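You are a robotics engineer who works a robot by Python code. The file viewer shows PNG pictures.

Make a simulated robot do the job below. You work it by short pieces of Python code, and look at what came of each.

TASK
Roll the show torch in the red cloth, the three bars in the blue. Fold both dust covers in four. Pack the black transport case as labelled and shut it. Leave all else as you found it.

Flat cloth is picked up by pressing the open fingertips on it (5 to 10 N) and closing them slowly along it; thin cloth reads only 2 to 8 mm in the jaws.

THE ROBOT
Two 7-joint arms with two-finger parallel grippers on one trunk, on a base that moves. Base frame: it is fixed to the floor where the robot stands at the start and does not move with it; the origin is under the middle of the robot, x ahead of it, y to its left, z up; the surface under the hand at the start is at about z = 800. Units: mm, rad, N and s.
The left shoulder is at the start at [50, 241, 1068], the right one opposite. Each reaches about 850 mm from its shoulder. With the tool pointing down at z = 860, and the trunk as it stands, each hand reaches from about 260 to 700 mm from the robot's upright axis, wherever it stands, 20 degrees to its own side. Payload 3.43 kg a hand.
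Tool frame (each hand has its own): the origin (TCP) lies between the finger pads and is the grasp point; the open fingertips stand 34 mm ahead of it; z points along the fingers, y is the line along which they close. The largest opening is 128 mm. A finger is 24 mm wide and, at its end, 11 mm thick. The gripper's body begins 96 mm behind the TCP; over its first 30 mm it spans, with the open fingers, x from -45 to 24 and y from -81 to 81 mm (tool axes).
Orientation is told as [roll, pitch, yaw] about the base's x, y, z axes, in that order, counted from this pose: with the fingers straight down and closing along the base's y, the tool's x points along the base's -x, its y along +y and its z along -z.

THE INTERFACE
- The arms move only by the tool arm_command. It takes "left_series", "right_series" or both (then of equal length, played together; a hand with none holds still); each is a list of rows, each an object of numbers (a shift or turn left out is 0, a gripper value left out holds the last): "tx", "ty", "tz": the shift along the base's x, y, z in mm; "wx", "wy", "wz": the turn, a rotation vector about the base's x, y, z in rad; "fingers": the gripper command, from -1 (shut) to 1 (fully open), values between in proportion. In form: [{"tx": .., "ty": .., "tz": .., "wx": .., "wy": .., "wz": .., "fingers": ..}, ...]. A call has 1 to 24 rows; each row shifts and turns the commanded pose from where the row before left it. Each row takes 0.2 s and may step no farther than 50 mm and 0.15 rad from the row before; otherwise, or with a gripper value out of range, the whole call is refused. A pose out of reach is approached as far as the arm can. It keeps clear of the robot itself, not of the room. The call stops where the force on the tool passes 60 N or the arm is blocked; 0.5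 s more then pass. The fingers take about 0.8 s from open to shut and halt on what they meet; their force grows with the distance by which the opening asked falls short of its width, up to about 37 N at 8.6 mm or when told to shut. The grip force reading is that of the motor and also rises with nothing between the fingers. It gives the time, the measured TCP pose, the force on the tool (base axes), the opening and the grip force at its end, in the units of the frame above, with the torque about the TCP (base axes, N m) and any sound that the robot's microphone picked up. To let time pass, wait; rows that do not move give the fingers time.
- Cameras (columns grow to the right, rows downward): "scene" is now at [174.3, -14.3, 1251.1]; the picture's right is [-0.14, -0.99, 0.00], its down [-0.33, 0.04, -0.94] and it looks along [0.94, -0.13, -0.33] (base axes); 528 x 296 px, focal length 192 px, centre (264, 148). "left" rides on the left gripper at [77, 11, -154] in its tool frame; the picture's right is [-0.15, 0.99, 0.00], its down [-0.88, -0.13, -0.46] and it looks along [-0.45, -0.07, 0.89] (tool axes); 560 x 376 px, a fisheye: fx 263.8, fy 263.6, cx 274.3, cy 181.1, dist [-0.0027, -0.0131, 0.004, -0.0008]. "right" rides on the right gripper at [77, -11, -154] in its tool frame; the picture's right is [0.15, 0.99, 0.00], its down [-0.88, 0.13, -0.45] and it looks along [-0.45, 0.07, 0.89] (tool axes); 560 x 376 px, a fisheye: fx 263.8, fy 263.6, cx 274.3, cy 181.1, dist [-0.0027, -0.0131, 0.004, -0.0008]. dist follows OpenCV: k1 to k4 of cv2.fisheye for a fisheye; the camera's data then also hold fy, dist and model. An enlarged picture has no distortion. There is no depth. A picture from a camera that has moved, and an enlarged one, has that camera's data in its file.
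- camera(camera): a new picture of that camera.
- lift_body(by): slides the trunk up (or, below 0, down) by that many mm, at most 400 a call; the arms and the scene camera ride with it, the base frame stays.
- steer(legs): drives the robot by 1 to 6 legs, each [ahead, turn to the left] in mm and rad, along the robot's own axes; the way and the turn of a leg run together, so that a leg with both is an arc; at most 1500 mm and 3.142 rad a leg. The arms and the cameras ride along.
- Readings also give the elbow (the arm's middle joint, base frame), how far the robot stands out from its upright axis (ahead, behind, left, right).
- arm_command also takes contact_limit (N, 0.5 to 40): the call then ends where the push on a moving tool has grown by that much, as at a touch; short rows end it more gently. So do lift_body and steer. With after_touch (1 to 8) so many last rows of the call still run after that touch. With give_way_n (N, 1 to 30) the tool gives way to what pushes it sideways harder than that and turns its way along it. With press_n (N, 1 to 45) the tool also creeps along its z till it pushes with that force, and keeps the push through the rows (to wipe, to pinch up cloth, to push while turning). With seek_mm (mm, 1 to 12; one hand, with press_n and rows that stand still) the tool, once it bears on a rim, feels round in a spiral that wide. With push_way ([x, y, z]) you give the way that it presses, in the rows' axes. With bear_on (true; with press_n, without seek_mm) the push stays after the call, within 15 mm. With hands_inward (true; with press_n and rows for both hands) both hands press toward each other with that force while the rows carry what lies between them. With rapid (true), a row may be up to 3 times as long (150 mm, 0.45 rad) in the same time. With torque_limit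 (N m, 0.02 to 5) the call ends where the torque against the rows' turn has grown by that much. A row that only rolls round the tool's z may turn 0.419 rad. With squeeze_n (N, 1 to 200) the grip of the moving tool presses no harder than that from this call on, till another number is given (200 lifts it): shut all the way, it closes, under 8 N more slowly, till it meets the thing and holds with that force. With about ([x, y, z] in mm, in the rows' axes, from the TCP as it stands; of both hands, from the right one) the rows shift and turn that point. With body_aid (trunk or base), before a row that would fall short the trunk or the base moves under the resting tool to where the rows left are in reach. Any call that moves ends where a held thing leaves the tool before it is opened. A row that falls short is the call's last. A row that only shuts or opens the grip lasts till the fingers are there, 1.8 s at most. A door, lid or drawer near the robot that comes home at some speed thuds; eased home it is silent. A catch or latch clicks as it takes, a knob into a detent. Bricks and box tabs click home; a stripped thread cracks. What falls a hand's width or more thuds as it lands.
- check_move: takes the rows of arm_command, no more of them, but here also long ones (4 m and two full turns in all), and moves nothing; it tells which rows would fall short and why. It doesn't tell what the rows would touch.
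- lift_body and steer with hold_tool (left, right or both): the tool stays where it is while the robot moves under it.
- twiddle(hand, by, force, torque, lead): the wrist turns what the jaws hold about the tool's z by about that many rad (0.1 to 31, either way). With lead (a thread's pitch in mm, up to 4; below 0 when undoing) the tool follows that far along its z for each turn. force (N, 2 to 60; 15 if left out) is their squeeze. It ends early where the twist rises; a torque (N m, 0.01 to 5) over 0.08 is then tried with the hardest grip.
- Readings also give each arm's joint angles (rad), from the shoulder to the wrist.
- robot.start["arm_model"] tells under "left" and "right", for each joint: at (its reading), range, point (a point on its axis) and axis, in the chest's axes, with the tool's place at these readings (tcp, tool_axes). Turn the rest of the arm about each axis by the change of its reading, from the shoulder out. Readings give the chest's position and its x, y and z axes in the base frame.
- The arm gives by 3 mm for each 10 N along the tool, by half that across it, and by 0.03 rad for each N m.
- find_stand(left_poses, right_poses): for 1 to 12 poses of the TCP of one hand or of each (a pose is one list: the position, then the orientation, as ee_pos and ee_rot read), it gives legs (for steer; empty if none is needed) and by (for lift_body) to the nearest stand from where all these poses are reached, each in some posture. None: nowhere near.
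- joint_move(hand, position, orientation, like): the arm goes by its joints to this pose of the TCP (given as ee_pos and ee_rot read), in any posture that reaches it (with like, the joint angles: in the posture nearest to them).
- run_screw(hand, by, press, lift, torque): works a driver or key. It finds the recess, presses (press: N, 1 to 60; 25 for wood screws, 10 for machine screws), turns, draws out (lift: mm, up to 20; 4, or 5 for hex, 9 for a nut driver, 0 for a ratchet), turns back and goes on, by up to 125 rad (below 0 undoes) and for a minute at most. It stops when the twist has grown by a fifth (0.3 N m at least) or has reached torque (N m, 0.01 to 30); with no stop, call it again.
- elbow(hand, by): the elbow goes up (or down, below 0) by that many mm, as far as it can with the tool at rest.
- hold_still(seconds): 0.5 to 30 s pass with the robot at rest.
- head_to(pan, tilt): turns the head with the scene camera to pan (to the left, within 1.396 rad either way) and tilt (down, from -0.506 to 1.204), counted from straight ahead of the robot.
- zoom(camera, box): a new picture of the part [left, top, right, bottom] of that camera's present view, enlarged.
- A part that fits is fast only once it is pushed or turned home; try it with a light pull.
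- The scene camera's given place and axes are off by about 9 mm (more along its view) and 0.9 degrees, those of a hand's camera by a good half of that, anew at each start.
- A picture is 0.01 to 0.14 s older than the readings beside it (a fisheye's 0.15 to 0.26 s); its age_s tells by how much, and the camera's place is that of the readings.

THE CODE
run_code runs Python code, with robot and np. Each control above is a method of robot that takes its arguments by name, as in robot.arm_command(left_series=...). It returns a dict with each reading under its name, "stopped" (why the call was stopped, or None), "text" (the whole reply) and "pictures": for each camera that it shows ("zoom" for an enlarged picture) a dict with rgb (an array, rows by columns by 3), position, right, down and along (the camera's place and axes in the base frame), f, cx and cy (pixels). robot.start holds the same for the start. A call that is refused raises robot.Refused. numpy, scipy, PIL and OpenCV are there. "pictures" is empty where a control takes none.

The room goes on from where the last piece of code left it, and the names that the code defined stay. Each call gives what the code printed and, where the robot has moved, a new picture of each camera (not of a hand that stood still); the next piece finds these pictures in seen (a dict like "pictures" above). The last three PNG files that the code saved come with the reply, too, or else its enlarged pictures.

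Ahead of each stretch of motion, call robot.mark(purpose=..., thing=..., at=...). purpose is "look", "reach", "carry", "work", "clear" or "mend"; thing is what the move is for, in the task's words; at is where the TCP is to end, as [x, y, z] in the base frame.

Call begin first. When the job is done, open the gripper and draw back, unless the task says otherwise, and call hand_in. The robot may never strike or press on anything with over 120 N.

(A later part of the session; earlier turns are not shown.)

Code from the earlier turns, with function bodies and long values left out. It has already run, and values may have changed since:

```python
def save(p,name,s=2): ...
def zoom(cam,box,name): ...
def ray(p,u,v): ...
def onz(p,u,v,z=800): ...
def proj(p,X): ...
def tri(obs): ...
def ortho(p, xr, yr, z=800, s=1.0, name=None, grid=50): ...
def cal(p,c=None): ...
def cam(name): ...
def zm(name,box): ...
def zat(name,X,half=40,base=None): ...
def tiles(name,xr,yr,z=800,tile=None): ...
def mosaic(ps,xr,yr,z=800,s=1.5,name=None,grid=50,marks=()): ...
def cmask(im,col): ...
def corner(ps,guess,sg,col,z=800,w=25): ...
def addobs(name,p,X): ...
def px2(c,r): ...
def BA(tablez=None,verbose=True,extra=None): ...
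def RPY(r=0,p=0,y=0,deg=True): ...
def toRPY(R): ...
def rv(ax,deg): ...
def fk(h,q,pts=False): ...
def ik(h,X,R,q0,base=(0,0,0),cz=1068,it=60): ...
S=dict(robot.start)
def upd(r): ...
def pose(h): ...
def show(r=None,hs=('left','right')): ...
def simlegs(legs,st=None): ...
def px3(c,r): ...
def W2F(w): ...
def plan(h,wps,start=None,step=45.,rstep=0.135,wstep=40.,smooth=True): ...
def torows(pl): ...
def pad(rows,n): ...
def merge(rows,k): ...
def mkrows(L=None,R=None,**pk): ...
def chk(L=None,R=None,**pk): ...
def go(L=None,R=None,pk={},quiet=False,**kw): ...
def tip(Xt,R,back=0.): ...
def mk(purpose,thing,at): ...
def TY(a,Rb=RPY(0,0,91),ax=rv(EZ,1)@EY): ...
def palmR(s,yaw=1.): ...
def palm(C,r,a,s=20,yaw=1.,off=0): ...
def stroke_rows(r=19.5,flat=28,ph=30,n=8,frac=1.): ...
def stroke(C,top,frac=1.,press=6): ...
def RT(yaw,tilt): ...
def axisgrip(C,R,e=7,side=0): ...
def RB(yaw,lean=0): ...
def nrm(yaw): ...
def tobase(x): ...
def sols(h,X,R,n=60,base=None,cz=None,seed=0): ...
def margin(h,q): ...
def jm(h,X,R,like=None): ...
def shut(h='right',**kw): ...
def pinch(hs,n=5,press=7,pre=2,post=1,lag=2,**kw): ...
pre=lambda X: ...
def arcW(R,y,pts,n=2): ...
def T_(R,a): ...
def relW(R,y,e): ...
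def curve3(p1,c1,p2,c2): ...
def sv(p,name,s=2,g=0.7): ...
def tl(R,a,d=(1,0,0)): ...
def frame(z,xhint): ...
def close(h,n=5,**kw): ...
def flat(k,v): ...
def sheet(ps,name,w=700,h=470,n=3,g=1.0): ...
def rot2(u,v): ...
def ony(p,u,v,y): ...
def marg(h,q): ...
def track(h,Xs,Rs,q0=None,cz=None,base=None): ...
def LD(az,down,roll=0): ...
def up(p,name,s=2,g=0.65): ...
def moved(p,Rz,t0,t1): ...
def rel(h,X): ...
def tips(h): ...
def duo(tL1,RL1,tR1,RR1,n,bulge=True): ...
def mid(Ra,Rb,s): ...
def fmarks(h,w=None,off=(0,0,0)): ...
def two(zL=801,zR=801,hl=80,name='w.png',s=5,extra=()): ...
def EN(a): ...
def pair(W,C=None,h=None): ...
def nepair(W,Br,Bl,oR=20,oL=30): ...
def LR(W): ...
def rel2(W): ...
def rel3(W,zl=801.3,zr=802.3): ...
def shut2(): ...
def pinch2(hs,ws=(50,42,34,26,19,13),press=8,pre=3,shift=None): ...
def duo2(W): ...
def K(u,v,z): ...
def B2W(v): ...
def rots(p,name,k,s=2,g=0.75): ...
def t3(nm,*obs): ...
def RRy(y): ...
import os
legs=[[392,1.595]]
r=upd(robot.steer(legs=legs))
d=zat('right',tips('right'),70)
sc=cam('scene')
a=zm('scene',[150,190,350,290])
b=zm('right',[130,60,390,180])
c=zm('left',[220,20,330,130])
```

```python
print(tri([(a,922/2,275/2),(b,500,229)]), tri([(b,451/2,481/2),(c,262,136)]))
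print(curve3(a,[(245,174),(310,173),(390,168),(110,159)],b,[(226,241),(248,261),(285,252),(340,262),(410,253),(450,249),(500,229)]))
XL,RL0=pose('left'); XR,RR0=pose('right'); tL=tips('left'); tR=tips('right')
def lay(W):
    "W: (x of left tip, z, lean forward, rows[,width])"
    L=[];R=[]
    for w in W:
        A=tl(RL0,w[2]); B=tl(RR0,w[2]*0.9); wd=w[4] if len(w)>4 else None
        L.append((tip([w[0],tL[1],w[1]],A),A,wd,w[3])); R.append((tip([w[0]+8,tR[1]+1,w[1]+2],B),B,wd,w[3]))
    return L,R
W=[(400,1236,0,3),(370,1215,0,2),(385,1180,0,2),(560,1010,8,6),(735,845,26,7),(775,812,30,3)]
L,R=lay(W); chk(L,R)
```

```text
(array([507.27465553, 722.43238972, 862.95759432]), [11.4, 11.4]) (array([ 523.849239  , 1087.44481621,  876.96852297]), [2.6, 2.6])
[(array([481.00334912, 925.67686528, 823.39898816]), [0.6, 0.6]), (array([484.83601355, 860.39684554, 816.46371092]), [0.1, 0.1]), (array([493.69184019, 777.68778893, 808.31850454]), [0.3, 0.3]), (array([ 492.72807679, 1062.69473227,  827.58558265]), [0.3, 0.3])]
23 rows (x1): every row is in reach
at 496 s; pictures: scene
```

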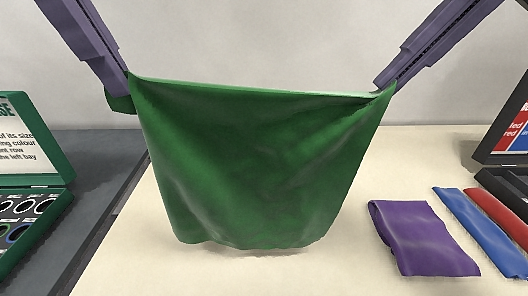

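```python
for x0 in (300,320):
    W=[(x0+40,1246,0,4),(x0,1215,0,2),(x0,1150,0,2),(x0+40,1100,2,2),(560,960,12,6),(735,845,26,6),(778,812,30,3)]
    L,R=lay(W); chk(L,R)
```

```text
25 rows (x2): every row is in reach
25 rows (x2): every row is in reach
at 496 s; pictures: scene
```

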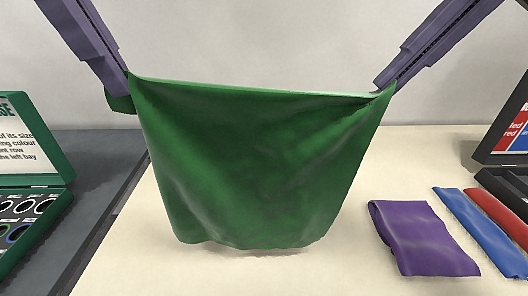

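```python
W=[(440,1256,0,2),(340,1250,0,3),(300,1215,0,2),(300,1150,0,2)]
L,R=lay(W)
if chk(L,R):
    mk('carry','second dust cover',L[-1][0]); go(L,R)
```

```text
9 rows (x1): every row is in reach
  > left joints allow a turn about the tool's z of: [2.094, 0.0]
  > right joints allow a turn about the tool's z of: [4.538, -2.094]
left [ 299.2 1051.1 1183.5] rpy [ -0.3 -10.7 -87.6] F [0.0, -1.9, 0.1] w 2.3 g 37.2 q [ 2.39  1.11 -1.43  2.41  2.51 -1.64 -0.08] el [253.0, 1377.0, 1324.0]
right [ 307.9  709.5 1181.9] rpy [-29.4  -9.3 165.6] F [-0.8, 1.2, 3.1] w 1.9 g 37.3 q [ 1.71  1.28 -0.82  2.46  2.45 -1.52 -1.42] el [255.0, 334.0, 1236.0]
t 498.1 base [99.8, 864.5, 0.006] chest z 1207.5
at 498 s; pictures: scene, right, left
```

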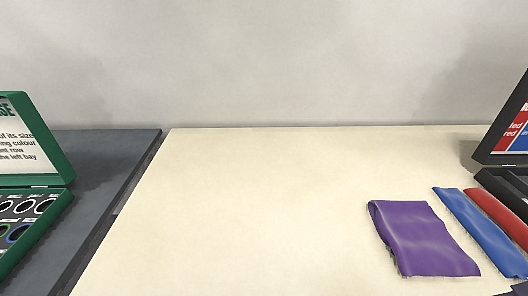

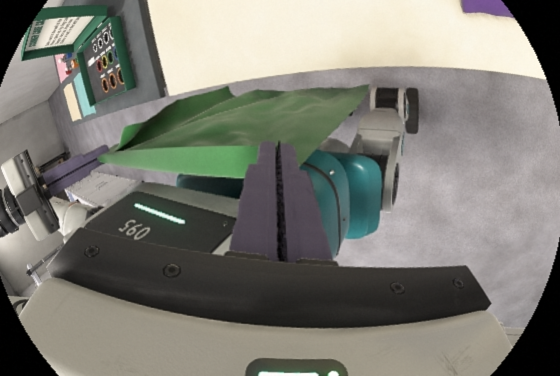

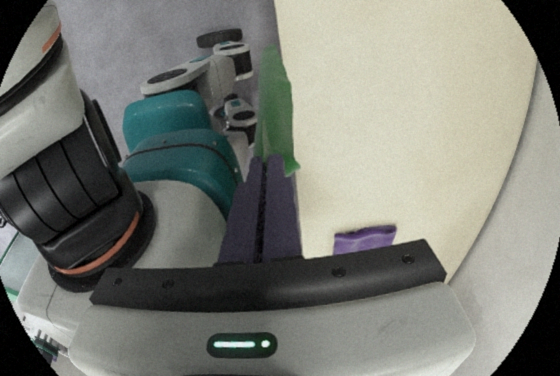

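```python
W=[(312,1080,0,2),(370,1020,3,2),(560,920,12,6),(735,838,26,6),(778,813,30,3)]
L,R=lay(W)
if chk(L,R):
    mk('carry','second dust cover',L[-1][0]); go(L,R)
    sc=cam('scene'); print(tips('left'),tips('right'))
    two(805,805,hl=90); os.remove('tmp.png')
```

```text
19 rows (x1): left hand would fall short: row 2, 3 (row 2: joint 4 at its end (1 is at the shoulder); short by 24.0 mm and 0.0 rad; another posture of the arm reaches the last pose; with body_aid the robot looks for a place from which the rows are in reach)
right hand would fall short: row 1, 2, 3 (row 1: joint 4 at its end (1 is at the shoulder); short by 13.0 mm and 0.0 rad; another posture of the arm reaches the last pose; with body_aid the robot looks for a place from which the rows are in reach)
at 501 s; pictures: scene
```

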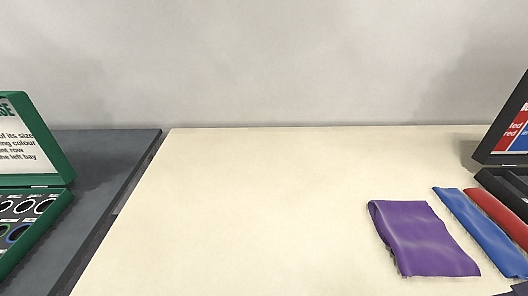

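```python
for W in ([(345,1095,0,2),(400,1030,3,2),(560,925,12,5),(735,838,26,6),(778,813,30,3)],[(355,1100,0,2),(420,1030,3,2),(560,925,12,5),(735,838,26,6),(778,813,30,3)],[(365,1110,-4,2),(430,1040,0,2),(560,930,12,5),(735,838,26,6),(778,813,30,3)]):
    L,R=lay(W)
    if chk(L,R):
        mk('carry','second dust cover',L[-1][0]); go(L,R)
        sc=cam('scene'); print(tips('left'),tips('right'))
        two(805,805,hl=90); os.remove('tmp.png'); break
```

```text
18 rows (x1): every row is in reach
  > left joints allow a turn about the tool's z of: [2.269, -3.84]
  > right joints allow a turn about the tool's z of: [5.76, -0.175]
left [ 761.3 1050.3  842. ] rpy [ 29.9 -10.6 -93.7] F [-1.7, -2.8, 0.3] w 2.3 g 36.7 q [ 1.43  0.54 -1.89  1.22  1.32 -0.65 -0.73] el [420.0, 1254.0, 1162.0]
right [773.5 710.2 840.5] rpy [-35.9  16.7 164.7] F [-1.1, 2.2, 3.5] w 1.9 g 37.1 q [ 1.09  0.5  -1.23  0.93  1.62 -0.84 -2.78] el [406.0, 495.0, 1083.0]
t 504.9 base [99.8, 864.5, 0.006] chest z 1207.2
[ 777.87014711 1043.80220551  813.03089764] [786.39290453 727.34974898 814.12464934]
at 505 s; pictures: scene, right, left, w.png
```

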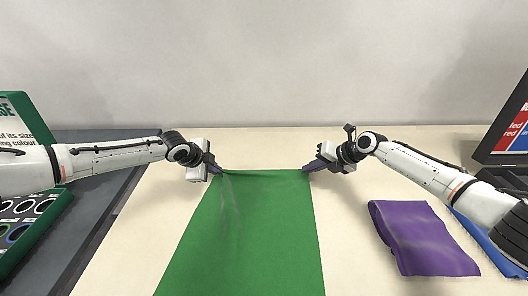

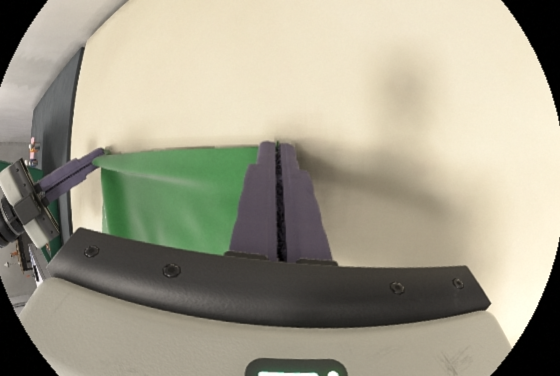

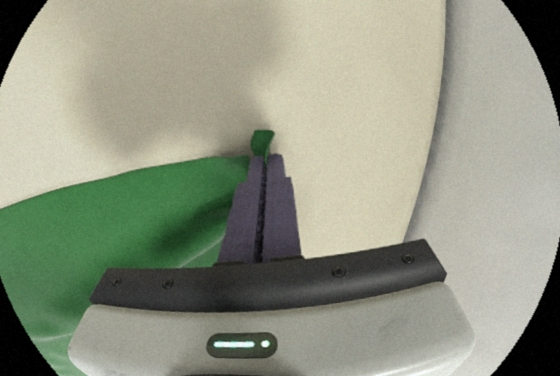

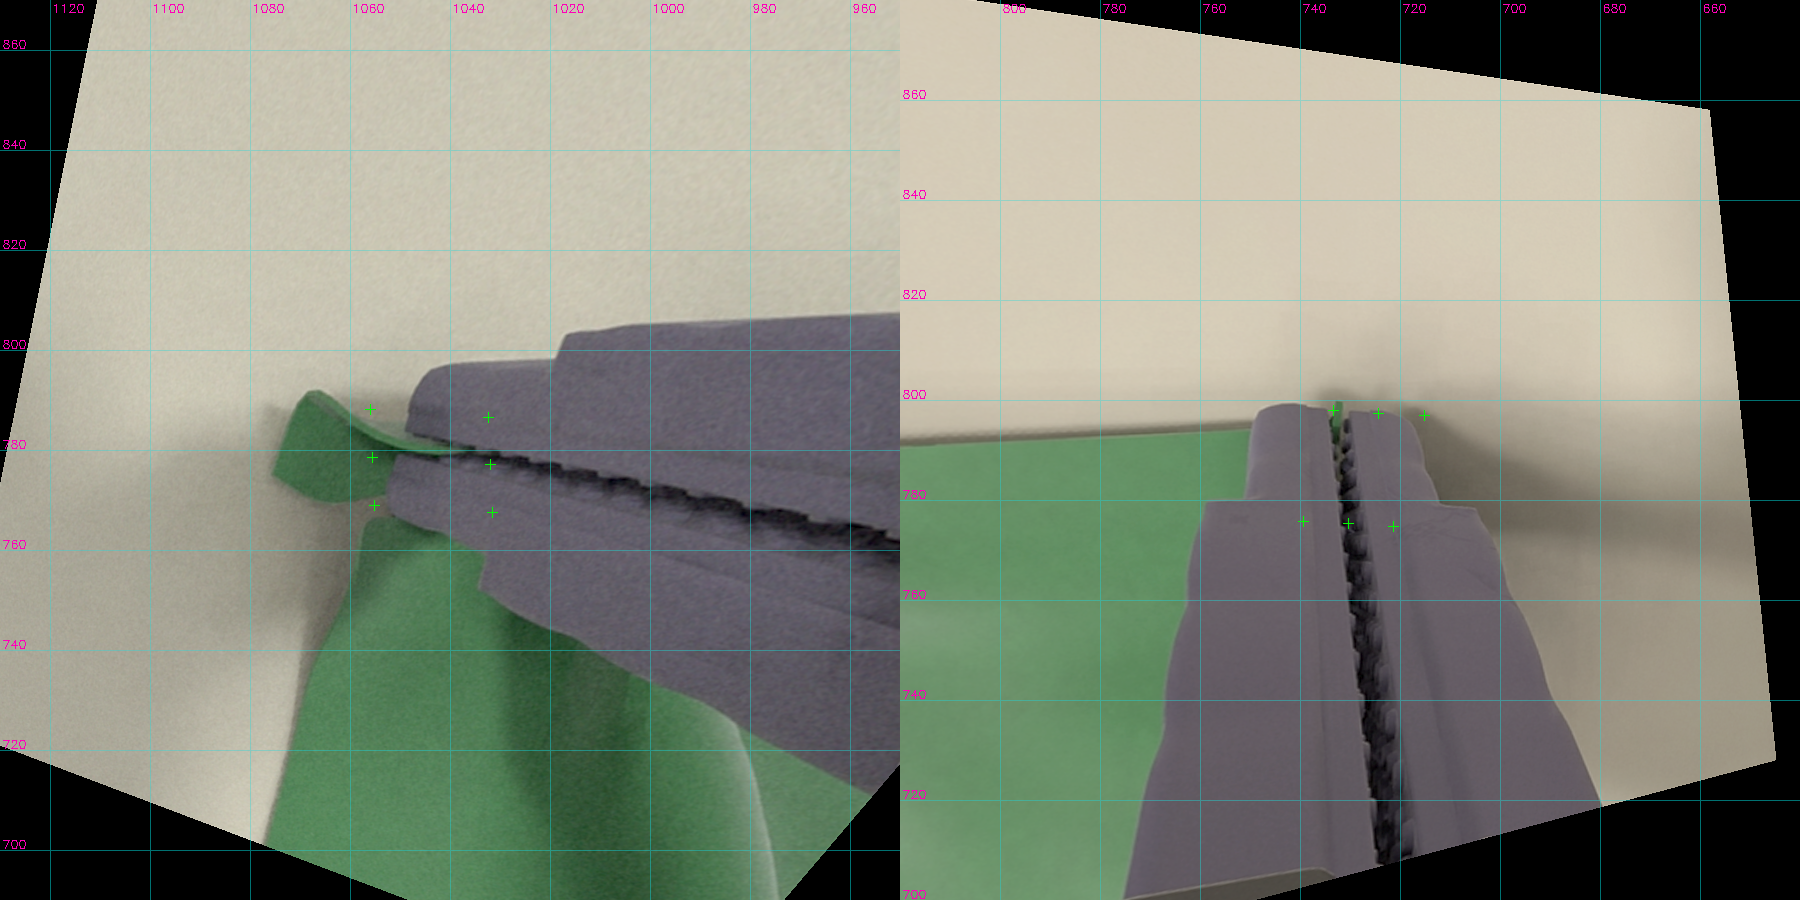

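```python
mk('look','second dust cover',S['left_ee_pos'])
r=upd(robot.head_to(pan=0,tilt=0.98))
sc=cam('scene')
a=zat('scene',tips('left'),16,sc); b=zat('scene',tips('right'),16,sc); c=zat('left',tips('left'),45); d=zat('right',tips('left'),30)
sheet([a,b,c,d],'a.png',w=900,h=620,n=2,g=0.6)
mosaic(tiles('scene',(300,860),(640,1180)),(300,860),(640,1180),z=801,s=2,name='b.png')
```

```text
at 506 s; pictures: scene, a.png, b.png
```

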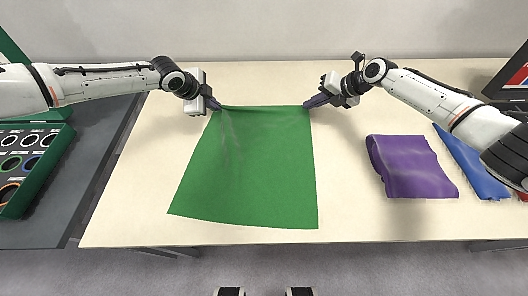

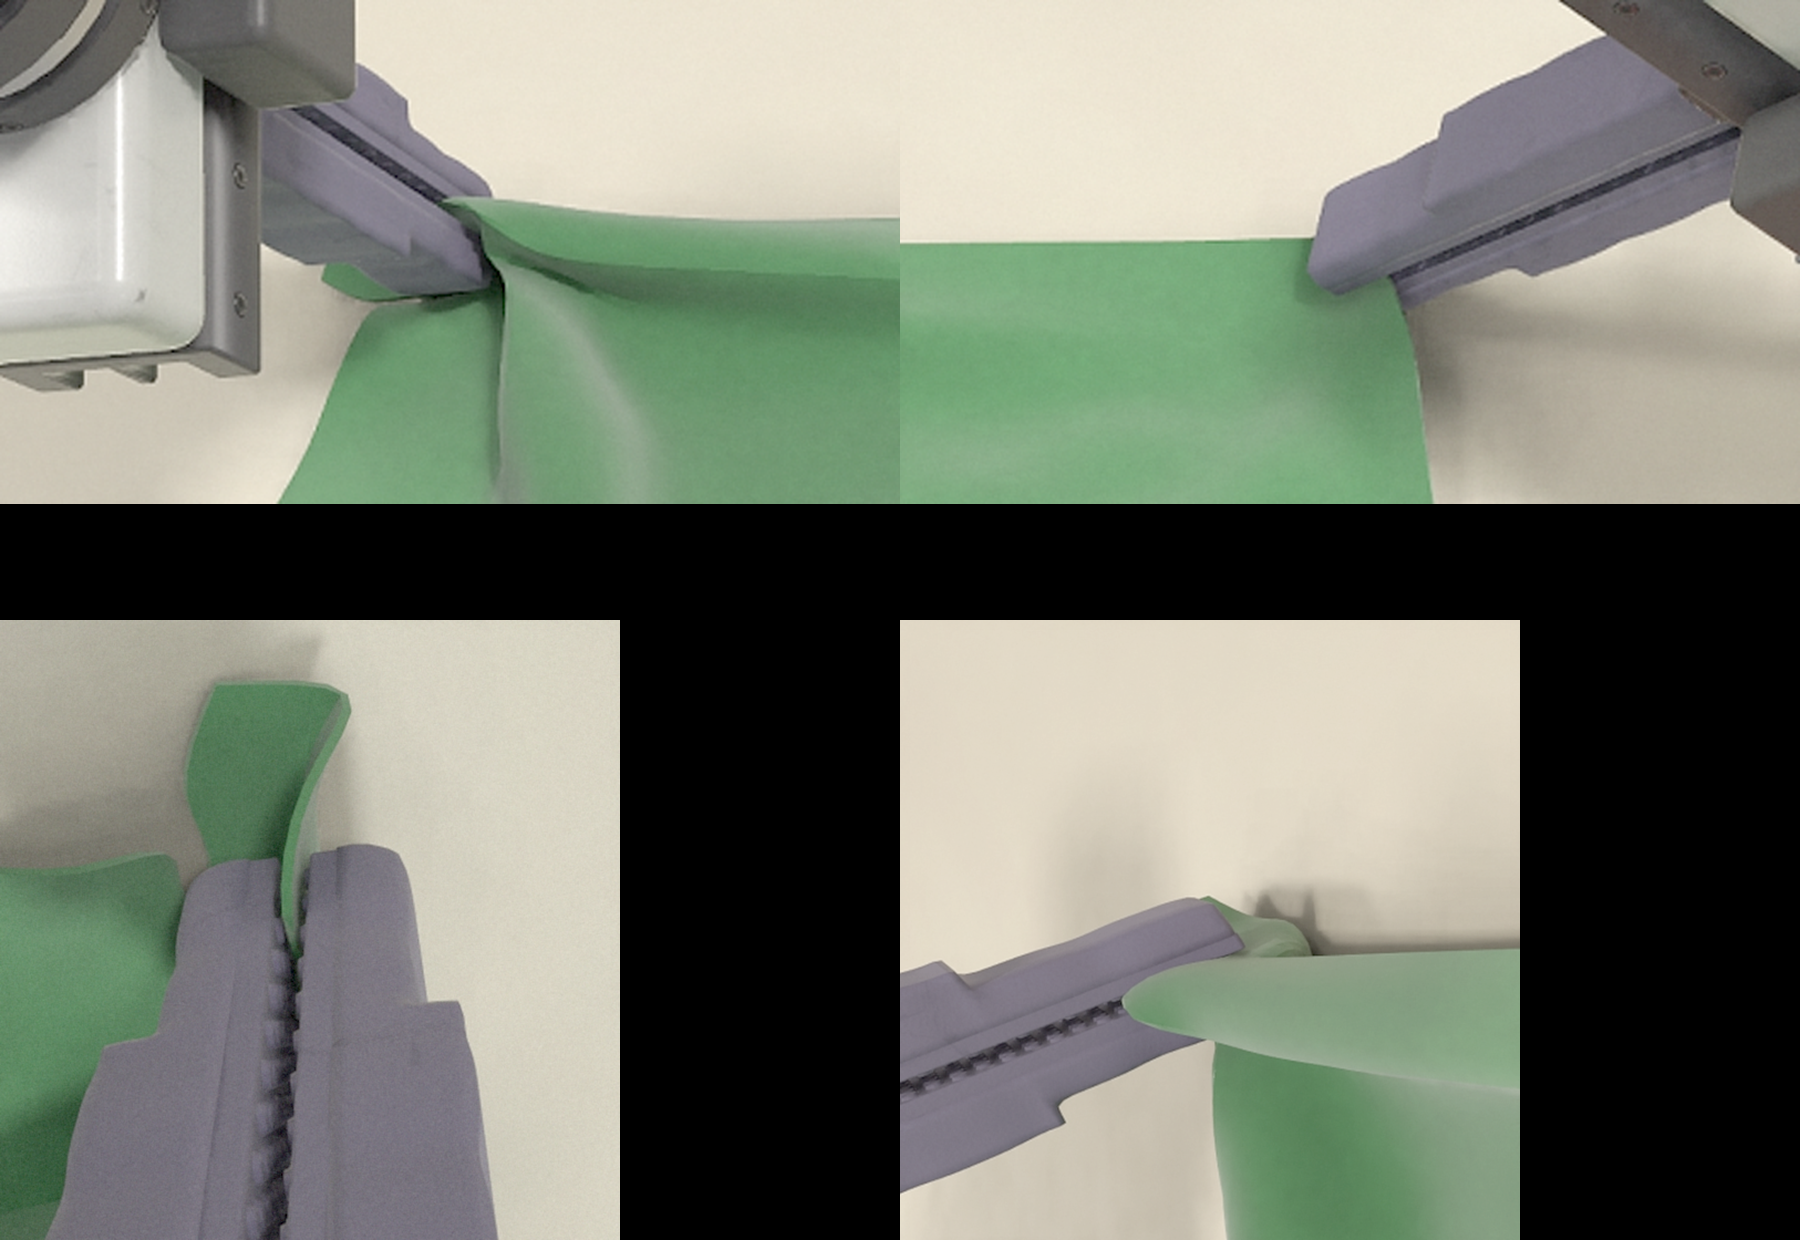

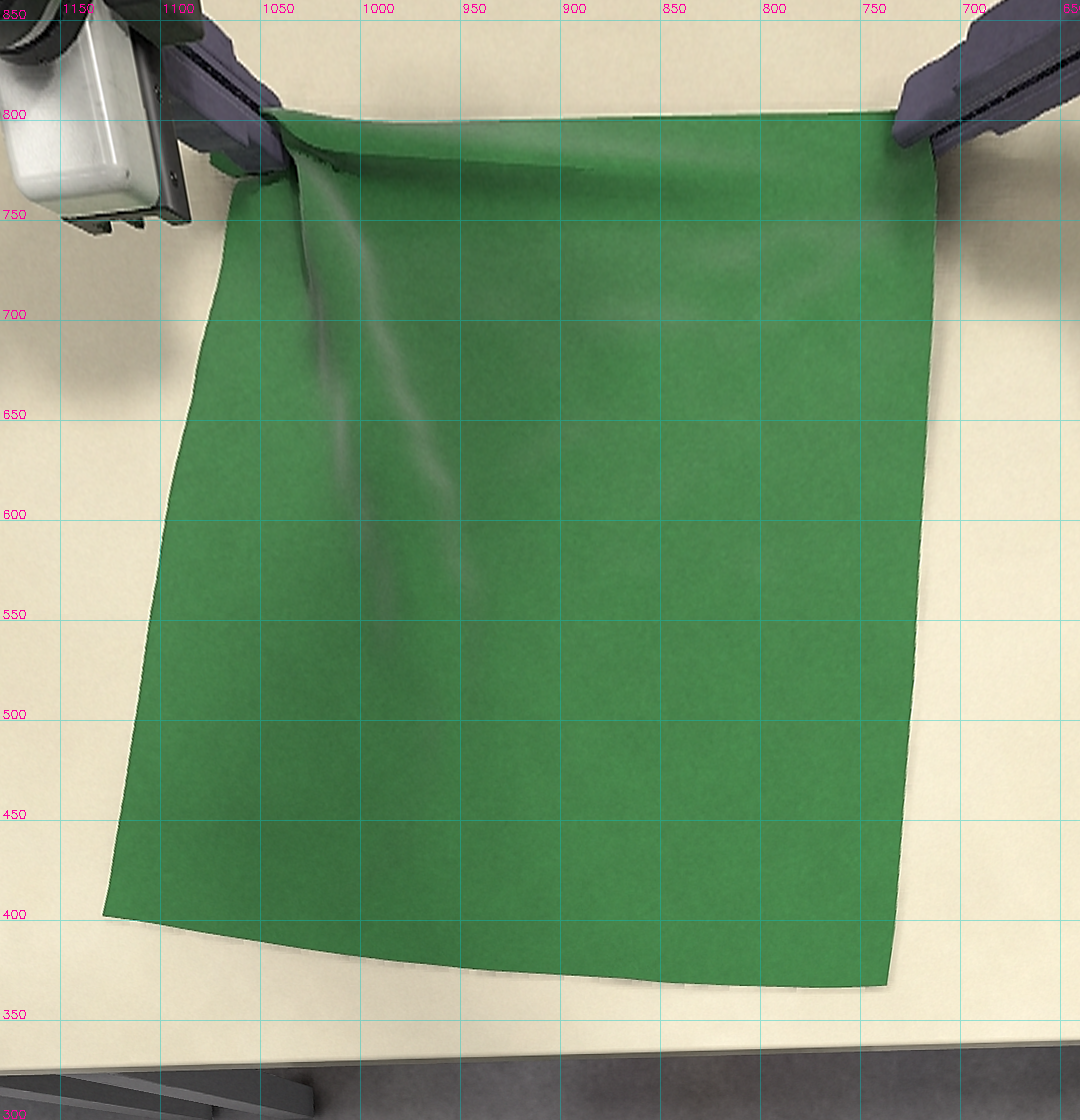

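```python
XL,RL1=pose('left'); XR,RR1=pose('right'); tL=tips('left'); tR=tips('right')
e,n=EN(5); Rl=frame([0,0,-1],e); Rr=frame([0,0,-1],-e)
Cc=np.array([602,919,800.]); hw=196-22
A1=tl(RL1,-9)
Lw=[(tip(tL+[14,0,12],A1),A1,0,2),(tip(tL+[24,2,13],A1),A1,26,2),(tip(tL+[40,6,16],A1),A1,44,2),(tip(tL+[30,14,62],A1),A1,50,2)]
Rw=[(XR+[0,0,3],RR1,0,2),(XR+[0,0,9],RR1,24,2),(XR+[0,0,9]-28*RR1[:,2],RR1,30,2),(XR+[0,0,25]-55*RR1[:,2],RR1,36,2)]
Lp,Rp=pair([(0,95,0,11,58)])
if chk(Lw+Lp,Rw+Rp):
    mk('clear','second dust cover',Lw[-1][0]); go(Lw,Rw,quiet=True)
    mk('reach','second dust cover',Lp[-1][0]); go(Lp,Rp)
    mosaic(tiles('scene',(320,880),(640,1180)),(320,880),(640,1180),z=801,s=2,name='b.png')
```

```text
20 rows (x1): every row is in reach
  > left joints allow a turn about the tool's z of: [2.094, -3.84]
  > right joints allow a turn about the tool's z of: [3.491, -2.618]
left [ 617.7 1092.3  929.4] rpy [  0.1  -0.1 -95. ] F [0.0, -1.5, 0.2] w 59.3 g 0.1 q [ 1.71  0.68 -1.91  1.52  1.69 -1.32 -0.85] el [401.0, 1289.0, 1235.0]
right [586.9 746.  929. ] rpy [-0.2 -0.3 84.9] F [0.0, 0.6, 0.6] w 59.3 g 0.0 q [ 1.33  0.52 -1.37  1.61  1.36 -1.65 -0.41] el [425.0, 491.0, 1145.0]
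t 511.2 base [99.8, 864.5, 0.006] chest z 1207.6
at 511 s; pictures: scene, right, left, b.png
```

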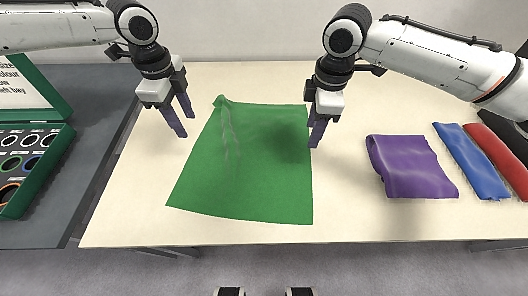

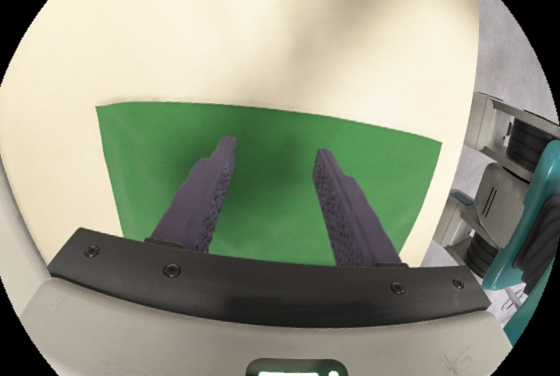

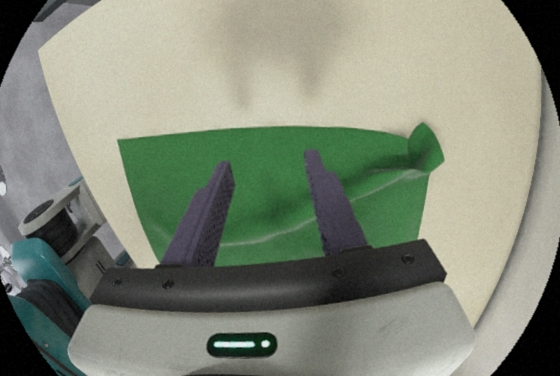

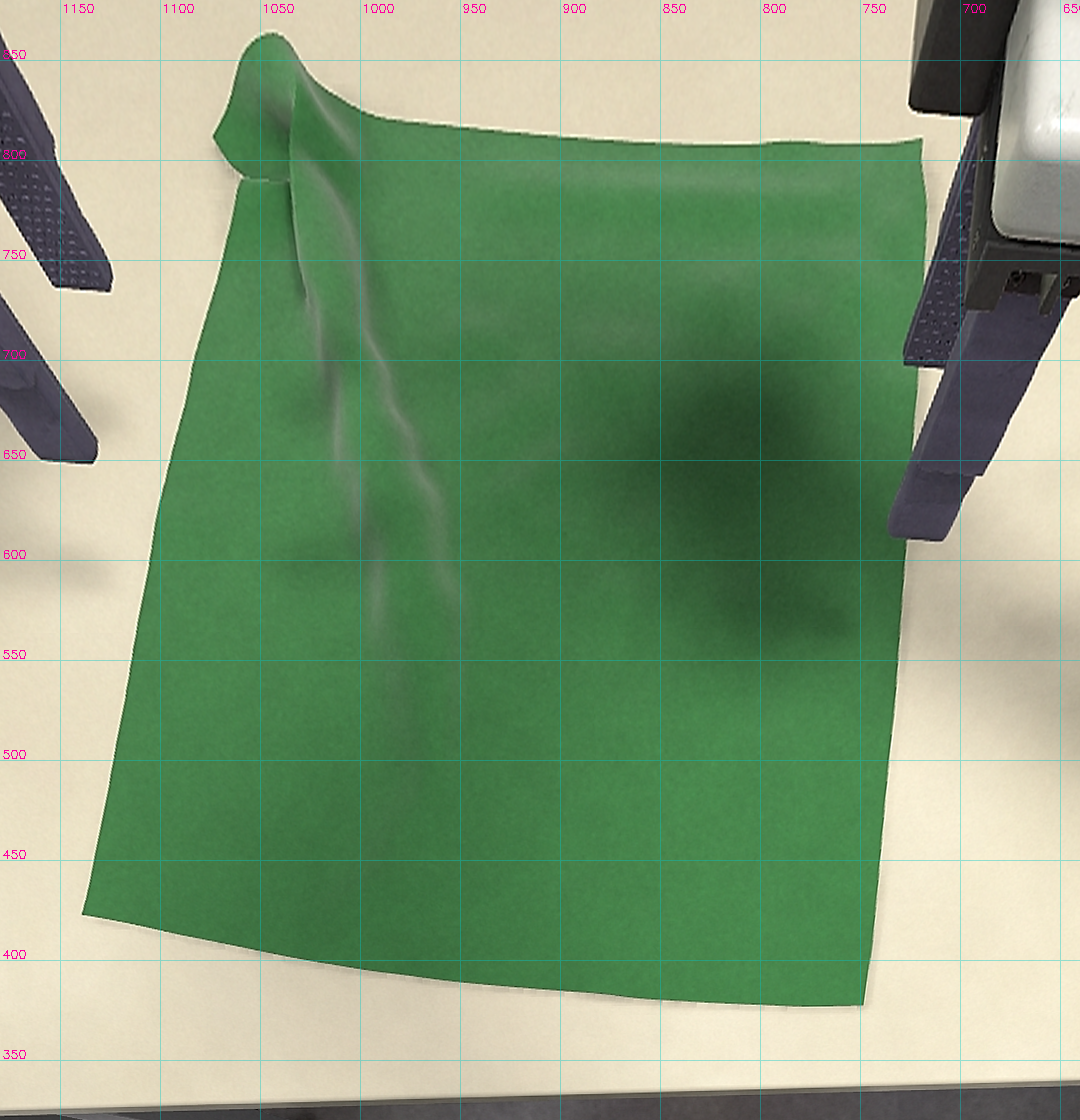

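```python
sc=cam('scene'); X=[800,1040,812]
a=zat('scene',X,18,sc); c=zat('left',X,42)
sv(a,'a.png',s=2,g=0.6); sv(c,'c.png',s=2,g=0.6)
mosaic(tiles('left',(400,880),(900,1180)),(400,880),(900,1180),z=801,s=2.4,name='b.png')
```

```text
at 511 s; pictures: a.png, c.png, b.png
```

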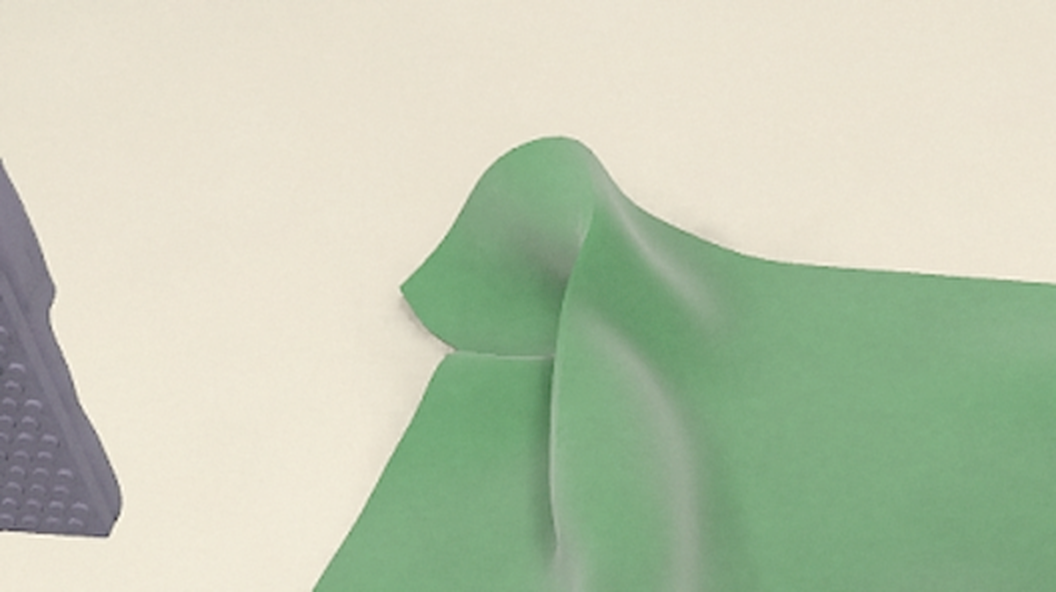

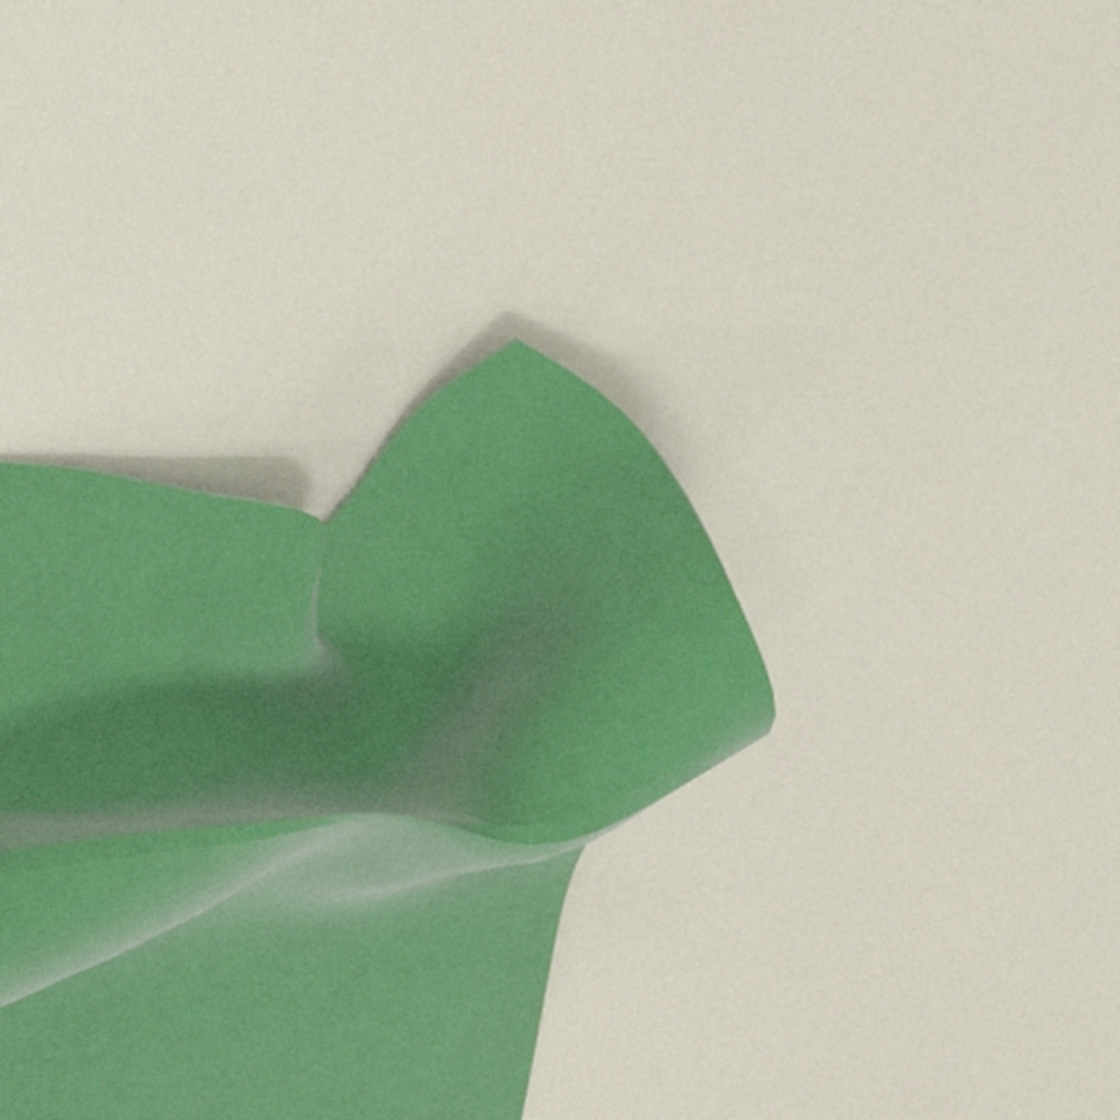

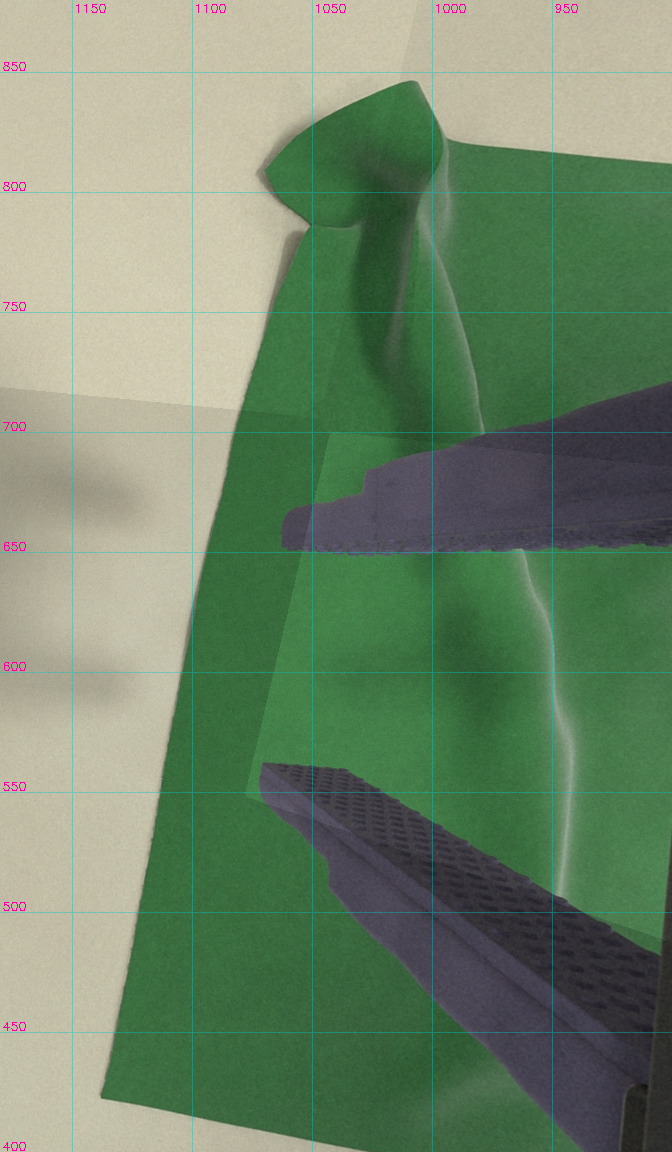

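```python
print('corner',tri([(a,401/2,288/2),(c,518/2,340/2)]))
print('pleat outer',tri([(a,450/2,351/2),(c,323/2,521/2)]))
print('pleat inner',tri([(a,552/2,356/2),(c,318/2,640/2)]))
print('apex',tri([(a,565/2,137/2),(c,775/2,715/2)]))
mosaic(tiles('right',(340,860),(690,900)),(340,860),(690,900),z=801,s=2.2,name='b.png',marks=fmarks('right'))
```

```text
corner (array([ 791.49421407, 1068.10094598,  818.6970761 ]), [2.8, 2.8])
pleat outer (array([ 768.03667073, 1052.62951778,  822.08016865]), [2.6, 2.6])
pleat inner (array([ 773.11701144, 1032.39267756,  813.96803455]), [4.0, 4.0])
apex (array([ 807.58541067, 1027.46979123,  846.91543168]), [4.4, 4.4])
at 511 s; pictures: b.png
```

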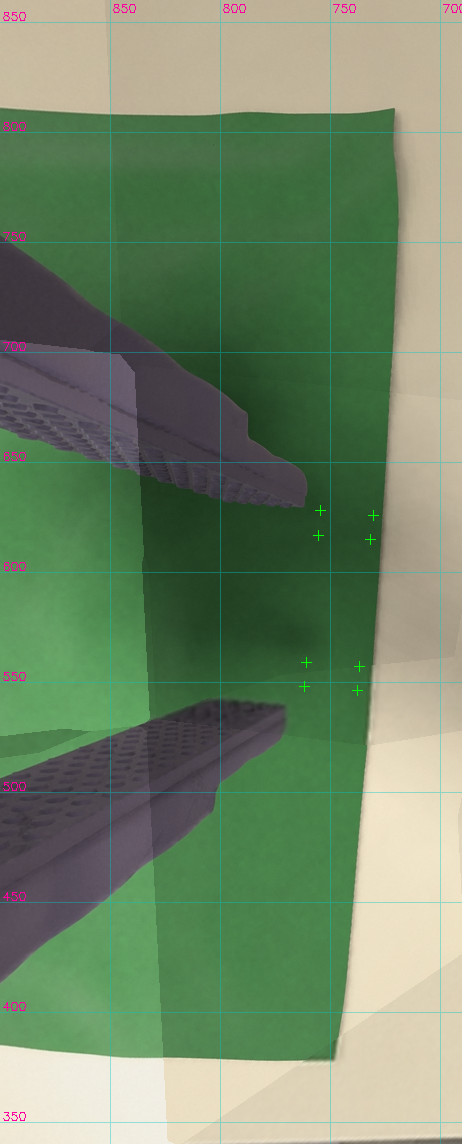

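```python
ca,cc=cal(a),cal(c)
print('corner',tri([(ca,401/2,288/2),(cc,518/2,340/2)]))
print('pleat outer',tri([(ca,450/2,351/2),(cc,323/2,521/2)]))
print('pleat inner',tri([(ca,552/2,356/2),(cc,318/2,640/2)]))
print('apex',tri([(ca,565/2,137/2),(cc,775/2,715/2)]))
print('hem L',curve3(ca,[(440/2,245/2),(470/2,195/2),(500/2,158/2)],cc,[(259,170),(295,190),(320,215),(350,262),(375,320),(387,355)]))
e,n=EN(4); Rr=frame([0,0,-1],-e)
PR=np.array([594,751,802.5])
A=tl(frame([0,0,-1],[0,1,0]),24)
low=-11*np.array([np.cos(np.radians(24)),0,np.sin(np.radians(24))])
Q=np.array([806,1054,803.])-low
print(Q)
Lw=[(tip(Q+[-25,10,55],A),A,0),(tip(Q+[0,0,8],A),A,0,3)]
Rw=[(tip(PR+[0,0,25],Rr),Rr,58,3),(tip(PR,Rr),Rr,58,2)]
chk(Lw+[(tip(Q+[45,35,0],A),A,0)],Rw)
```

```text
corner (array([ 806.57285815, 1071.57256312,  805.85897453]), [0.1, 0.1])
pleat outer (array([ 780.94698654, 1055.42030688,  811.14064365]), [0.2, 0.2])
pleat inner (array([ 785.16857979, 1035.00494208,  804.21471059]), [1.3, 1.3])
apex (array([ 820.72298162, 1029.99680682,  837.68599759]), [0.1, 0.1])
hem L [(array([ 815.40764076, 1062.89396503,  810.7985979 ]), [0.0, 0.0]), (array([ 816.80336221, 1053.37328205,  824.41147679]), [0.0, 0.0]), (array([ 816.10040049, 1044.22126639,  835.72316872]), [0.1, 0.1])]
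[ 816.04900003 1054.          807.47410307]
9 rows (x1): left hand would fall short: row 9 (row 9: the arm is stretched; short by 14.0 mm and 0.0 rad; the last pose is in reach with the trunk moved by -50.0 mm; with body_aid the robot looks for a place from which the rows are in reach)
at 511 s; pictures: scene
```

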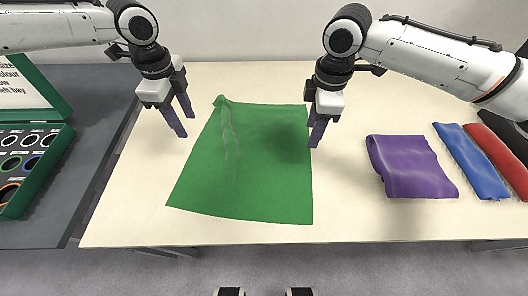

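```python
A=tl(frame([0,0,-1],[0,1,0]),34)
low=-10*np.array([np.cos(np.radians(34)),0,np.sin(np.radians(34))])
Q=np.array([802,1058,803.])-low
Lw=[(tip(Q+[-40,8,60],A),A,0,5),(tip(Q+[-4,0,6],A),A,0,3)]
Rw=[(tip(PR+[0,0,25],Rr),Rr,58,4),(tip(PR,Rr),Rr,58,4)]
if chk(Lw+[(tip(Q+[50,35,0],A),A,0)],Rw):
    mk('mend','second dust cover',Lw[-1][0]); go(Lw,Rw)
    sc=cam('scene'); a=zat('scene',Q,18,sc); c=zat('left',Q,50); sheet([a,c],'a.png',w=900,h=700,n=2,g=0.6)
```

```text
10 rows (x1): every row is in reach
  > left joints allow a turn about the tool's z of: [2.618, -4.712]
  > right joints allow a turn about the tool's z of: [4.014, -2.443]
left [ 786.5 1057.9  842.6] rpy [ 33.9   0.1 -89.8] F [0.7, -0.8, 1.2] w 0.0 g 25.9 q [ 1.45  0.42 -1.97  1.13  1.09 -0.74 -0.5 ] el [437.0, 1219.0, 1167.0]
right [594.3 751.  836.7] rpy [-0.1 -0.2 85.9] F [-1.2, -1.1, 4.7] w 56.2 g 0.3 q [ 1.19  0.46 -1.44  1.48  1.23 -1.48 -0.49] el [420.0, 507.0, 1104.0]
t 513.5 base [99.8, 864.5, 0.006] chest z 1208.9
at 514 s; pictures: scene, right, left, a.png
```

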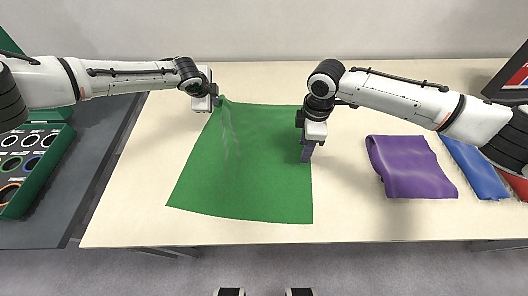

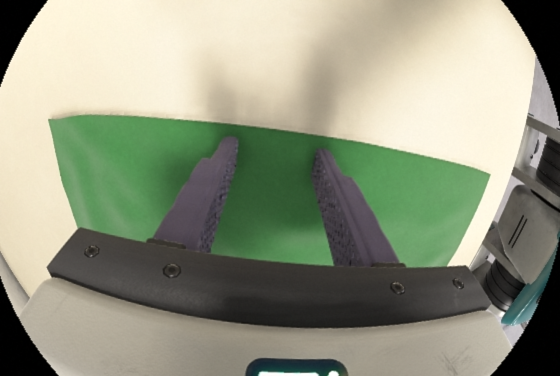

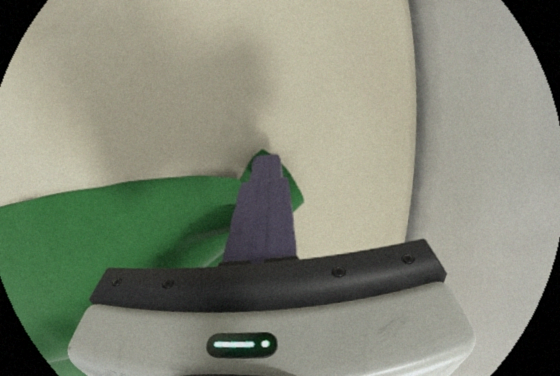

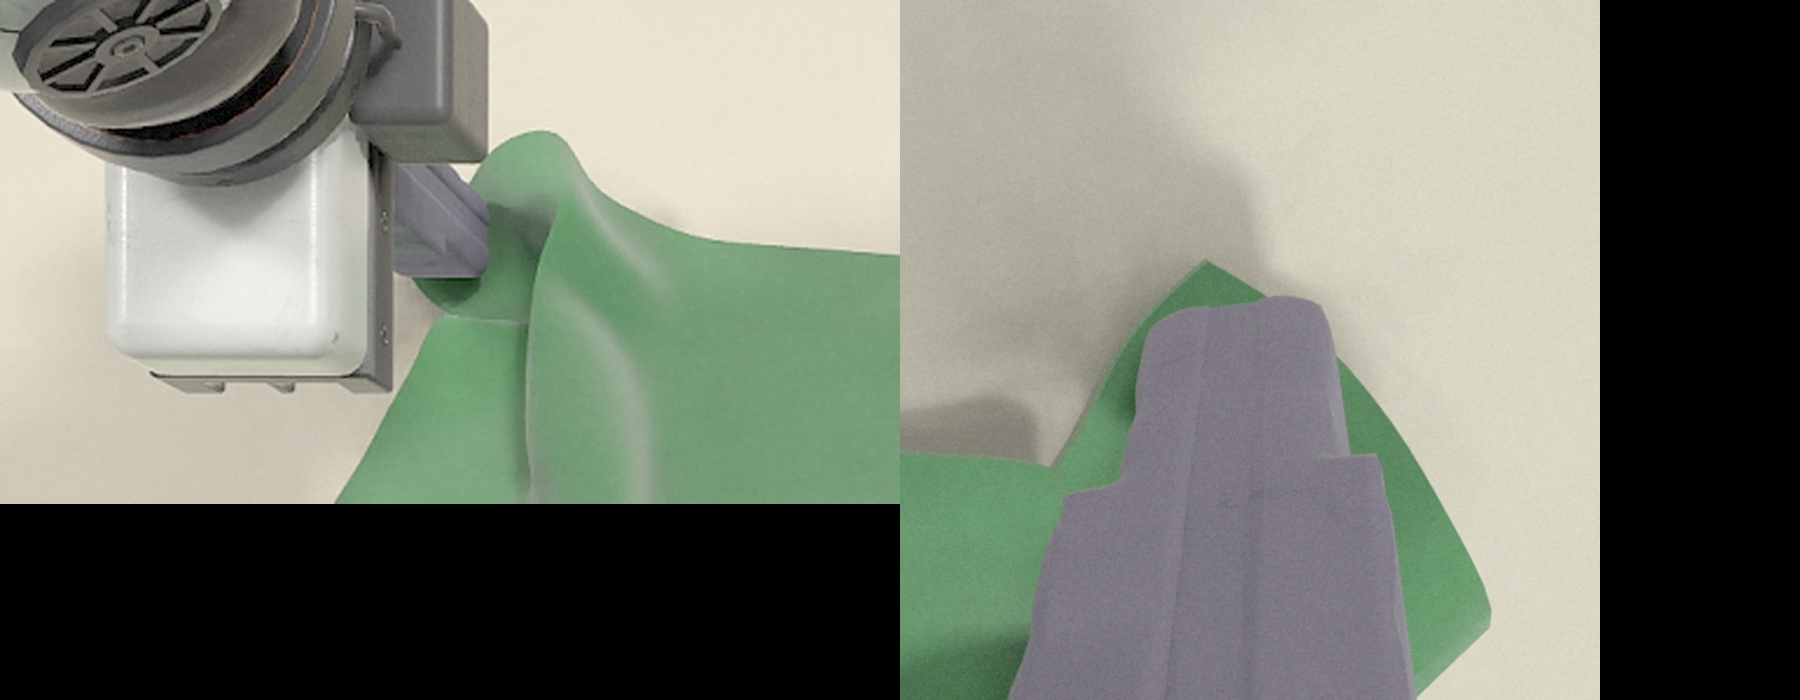

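```python
mk('mend','second dust cover',np.array(S['left_ee_pos'])+[42,32,-7])
rows=[dict(tx=-3,tz=-5),dict(),dict(),dict(tx=10,ty=2),dict(tx=11,ty=5),dict(tx=10,ty=8),dict(tx=8,ty=9),dict(tx=6,ty=8)]
r=upd(robot.arm_command(left_series=rows,press_n=5)); show(r)
print(tips('left'))
sc=cam('scene'); c=zat('left',tips('left'),80); sv(c,'c.png',s=1)
mosaic(tiles('scene',(320,900),(640,1180)),(320,900),(640,1180),z=801,s=2,name='b.png')
```

```text
> left joints allow a turn about the tool's z of: [2.094, -4.014]
left [ 827.4 1089.   839.7] rpy [ 33.9   0.1 -89.9] F [-0.3, -0.6, 0.3] w 0.0 g 25.6 q [ 1.39  0.35 -1.9   0.84  1.28 -0.68 -0.82] el [441.0, 1199.0, 1150.0]
right [594.2 751.  836.8] rpy [-0.1 -0.2 86. ] F [-1.0, -0.9, 4.5] w 58.1 g 0.1 q [ 1.19  0.46 -1.45  1.48  1.23 -1.48 -0.49] el [420.0, 507.0, 1104.0]
t 515.6 base [99.8, 864.5, 0.006] chest z 1208.9
[ 846.3726089  1089.09050928  811.48596237]
at 516 s; pictures: scene, left, c.png, b.png
```

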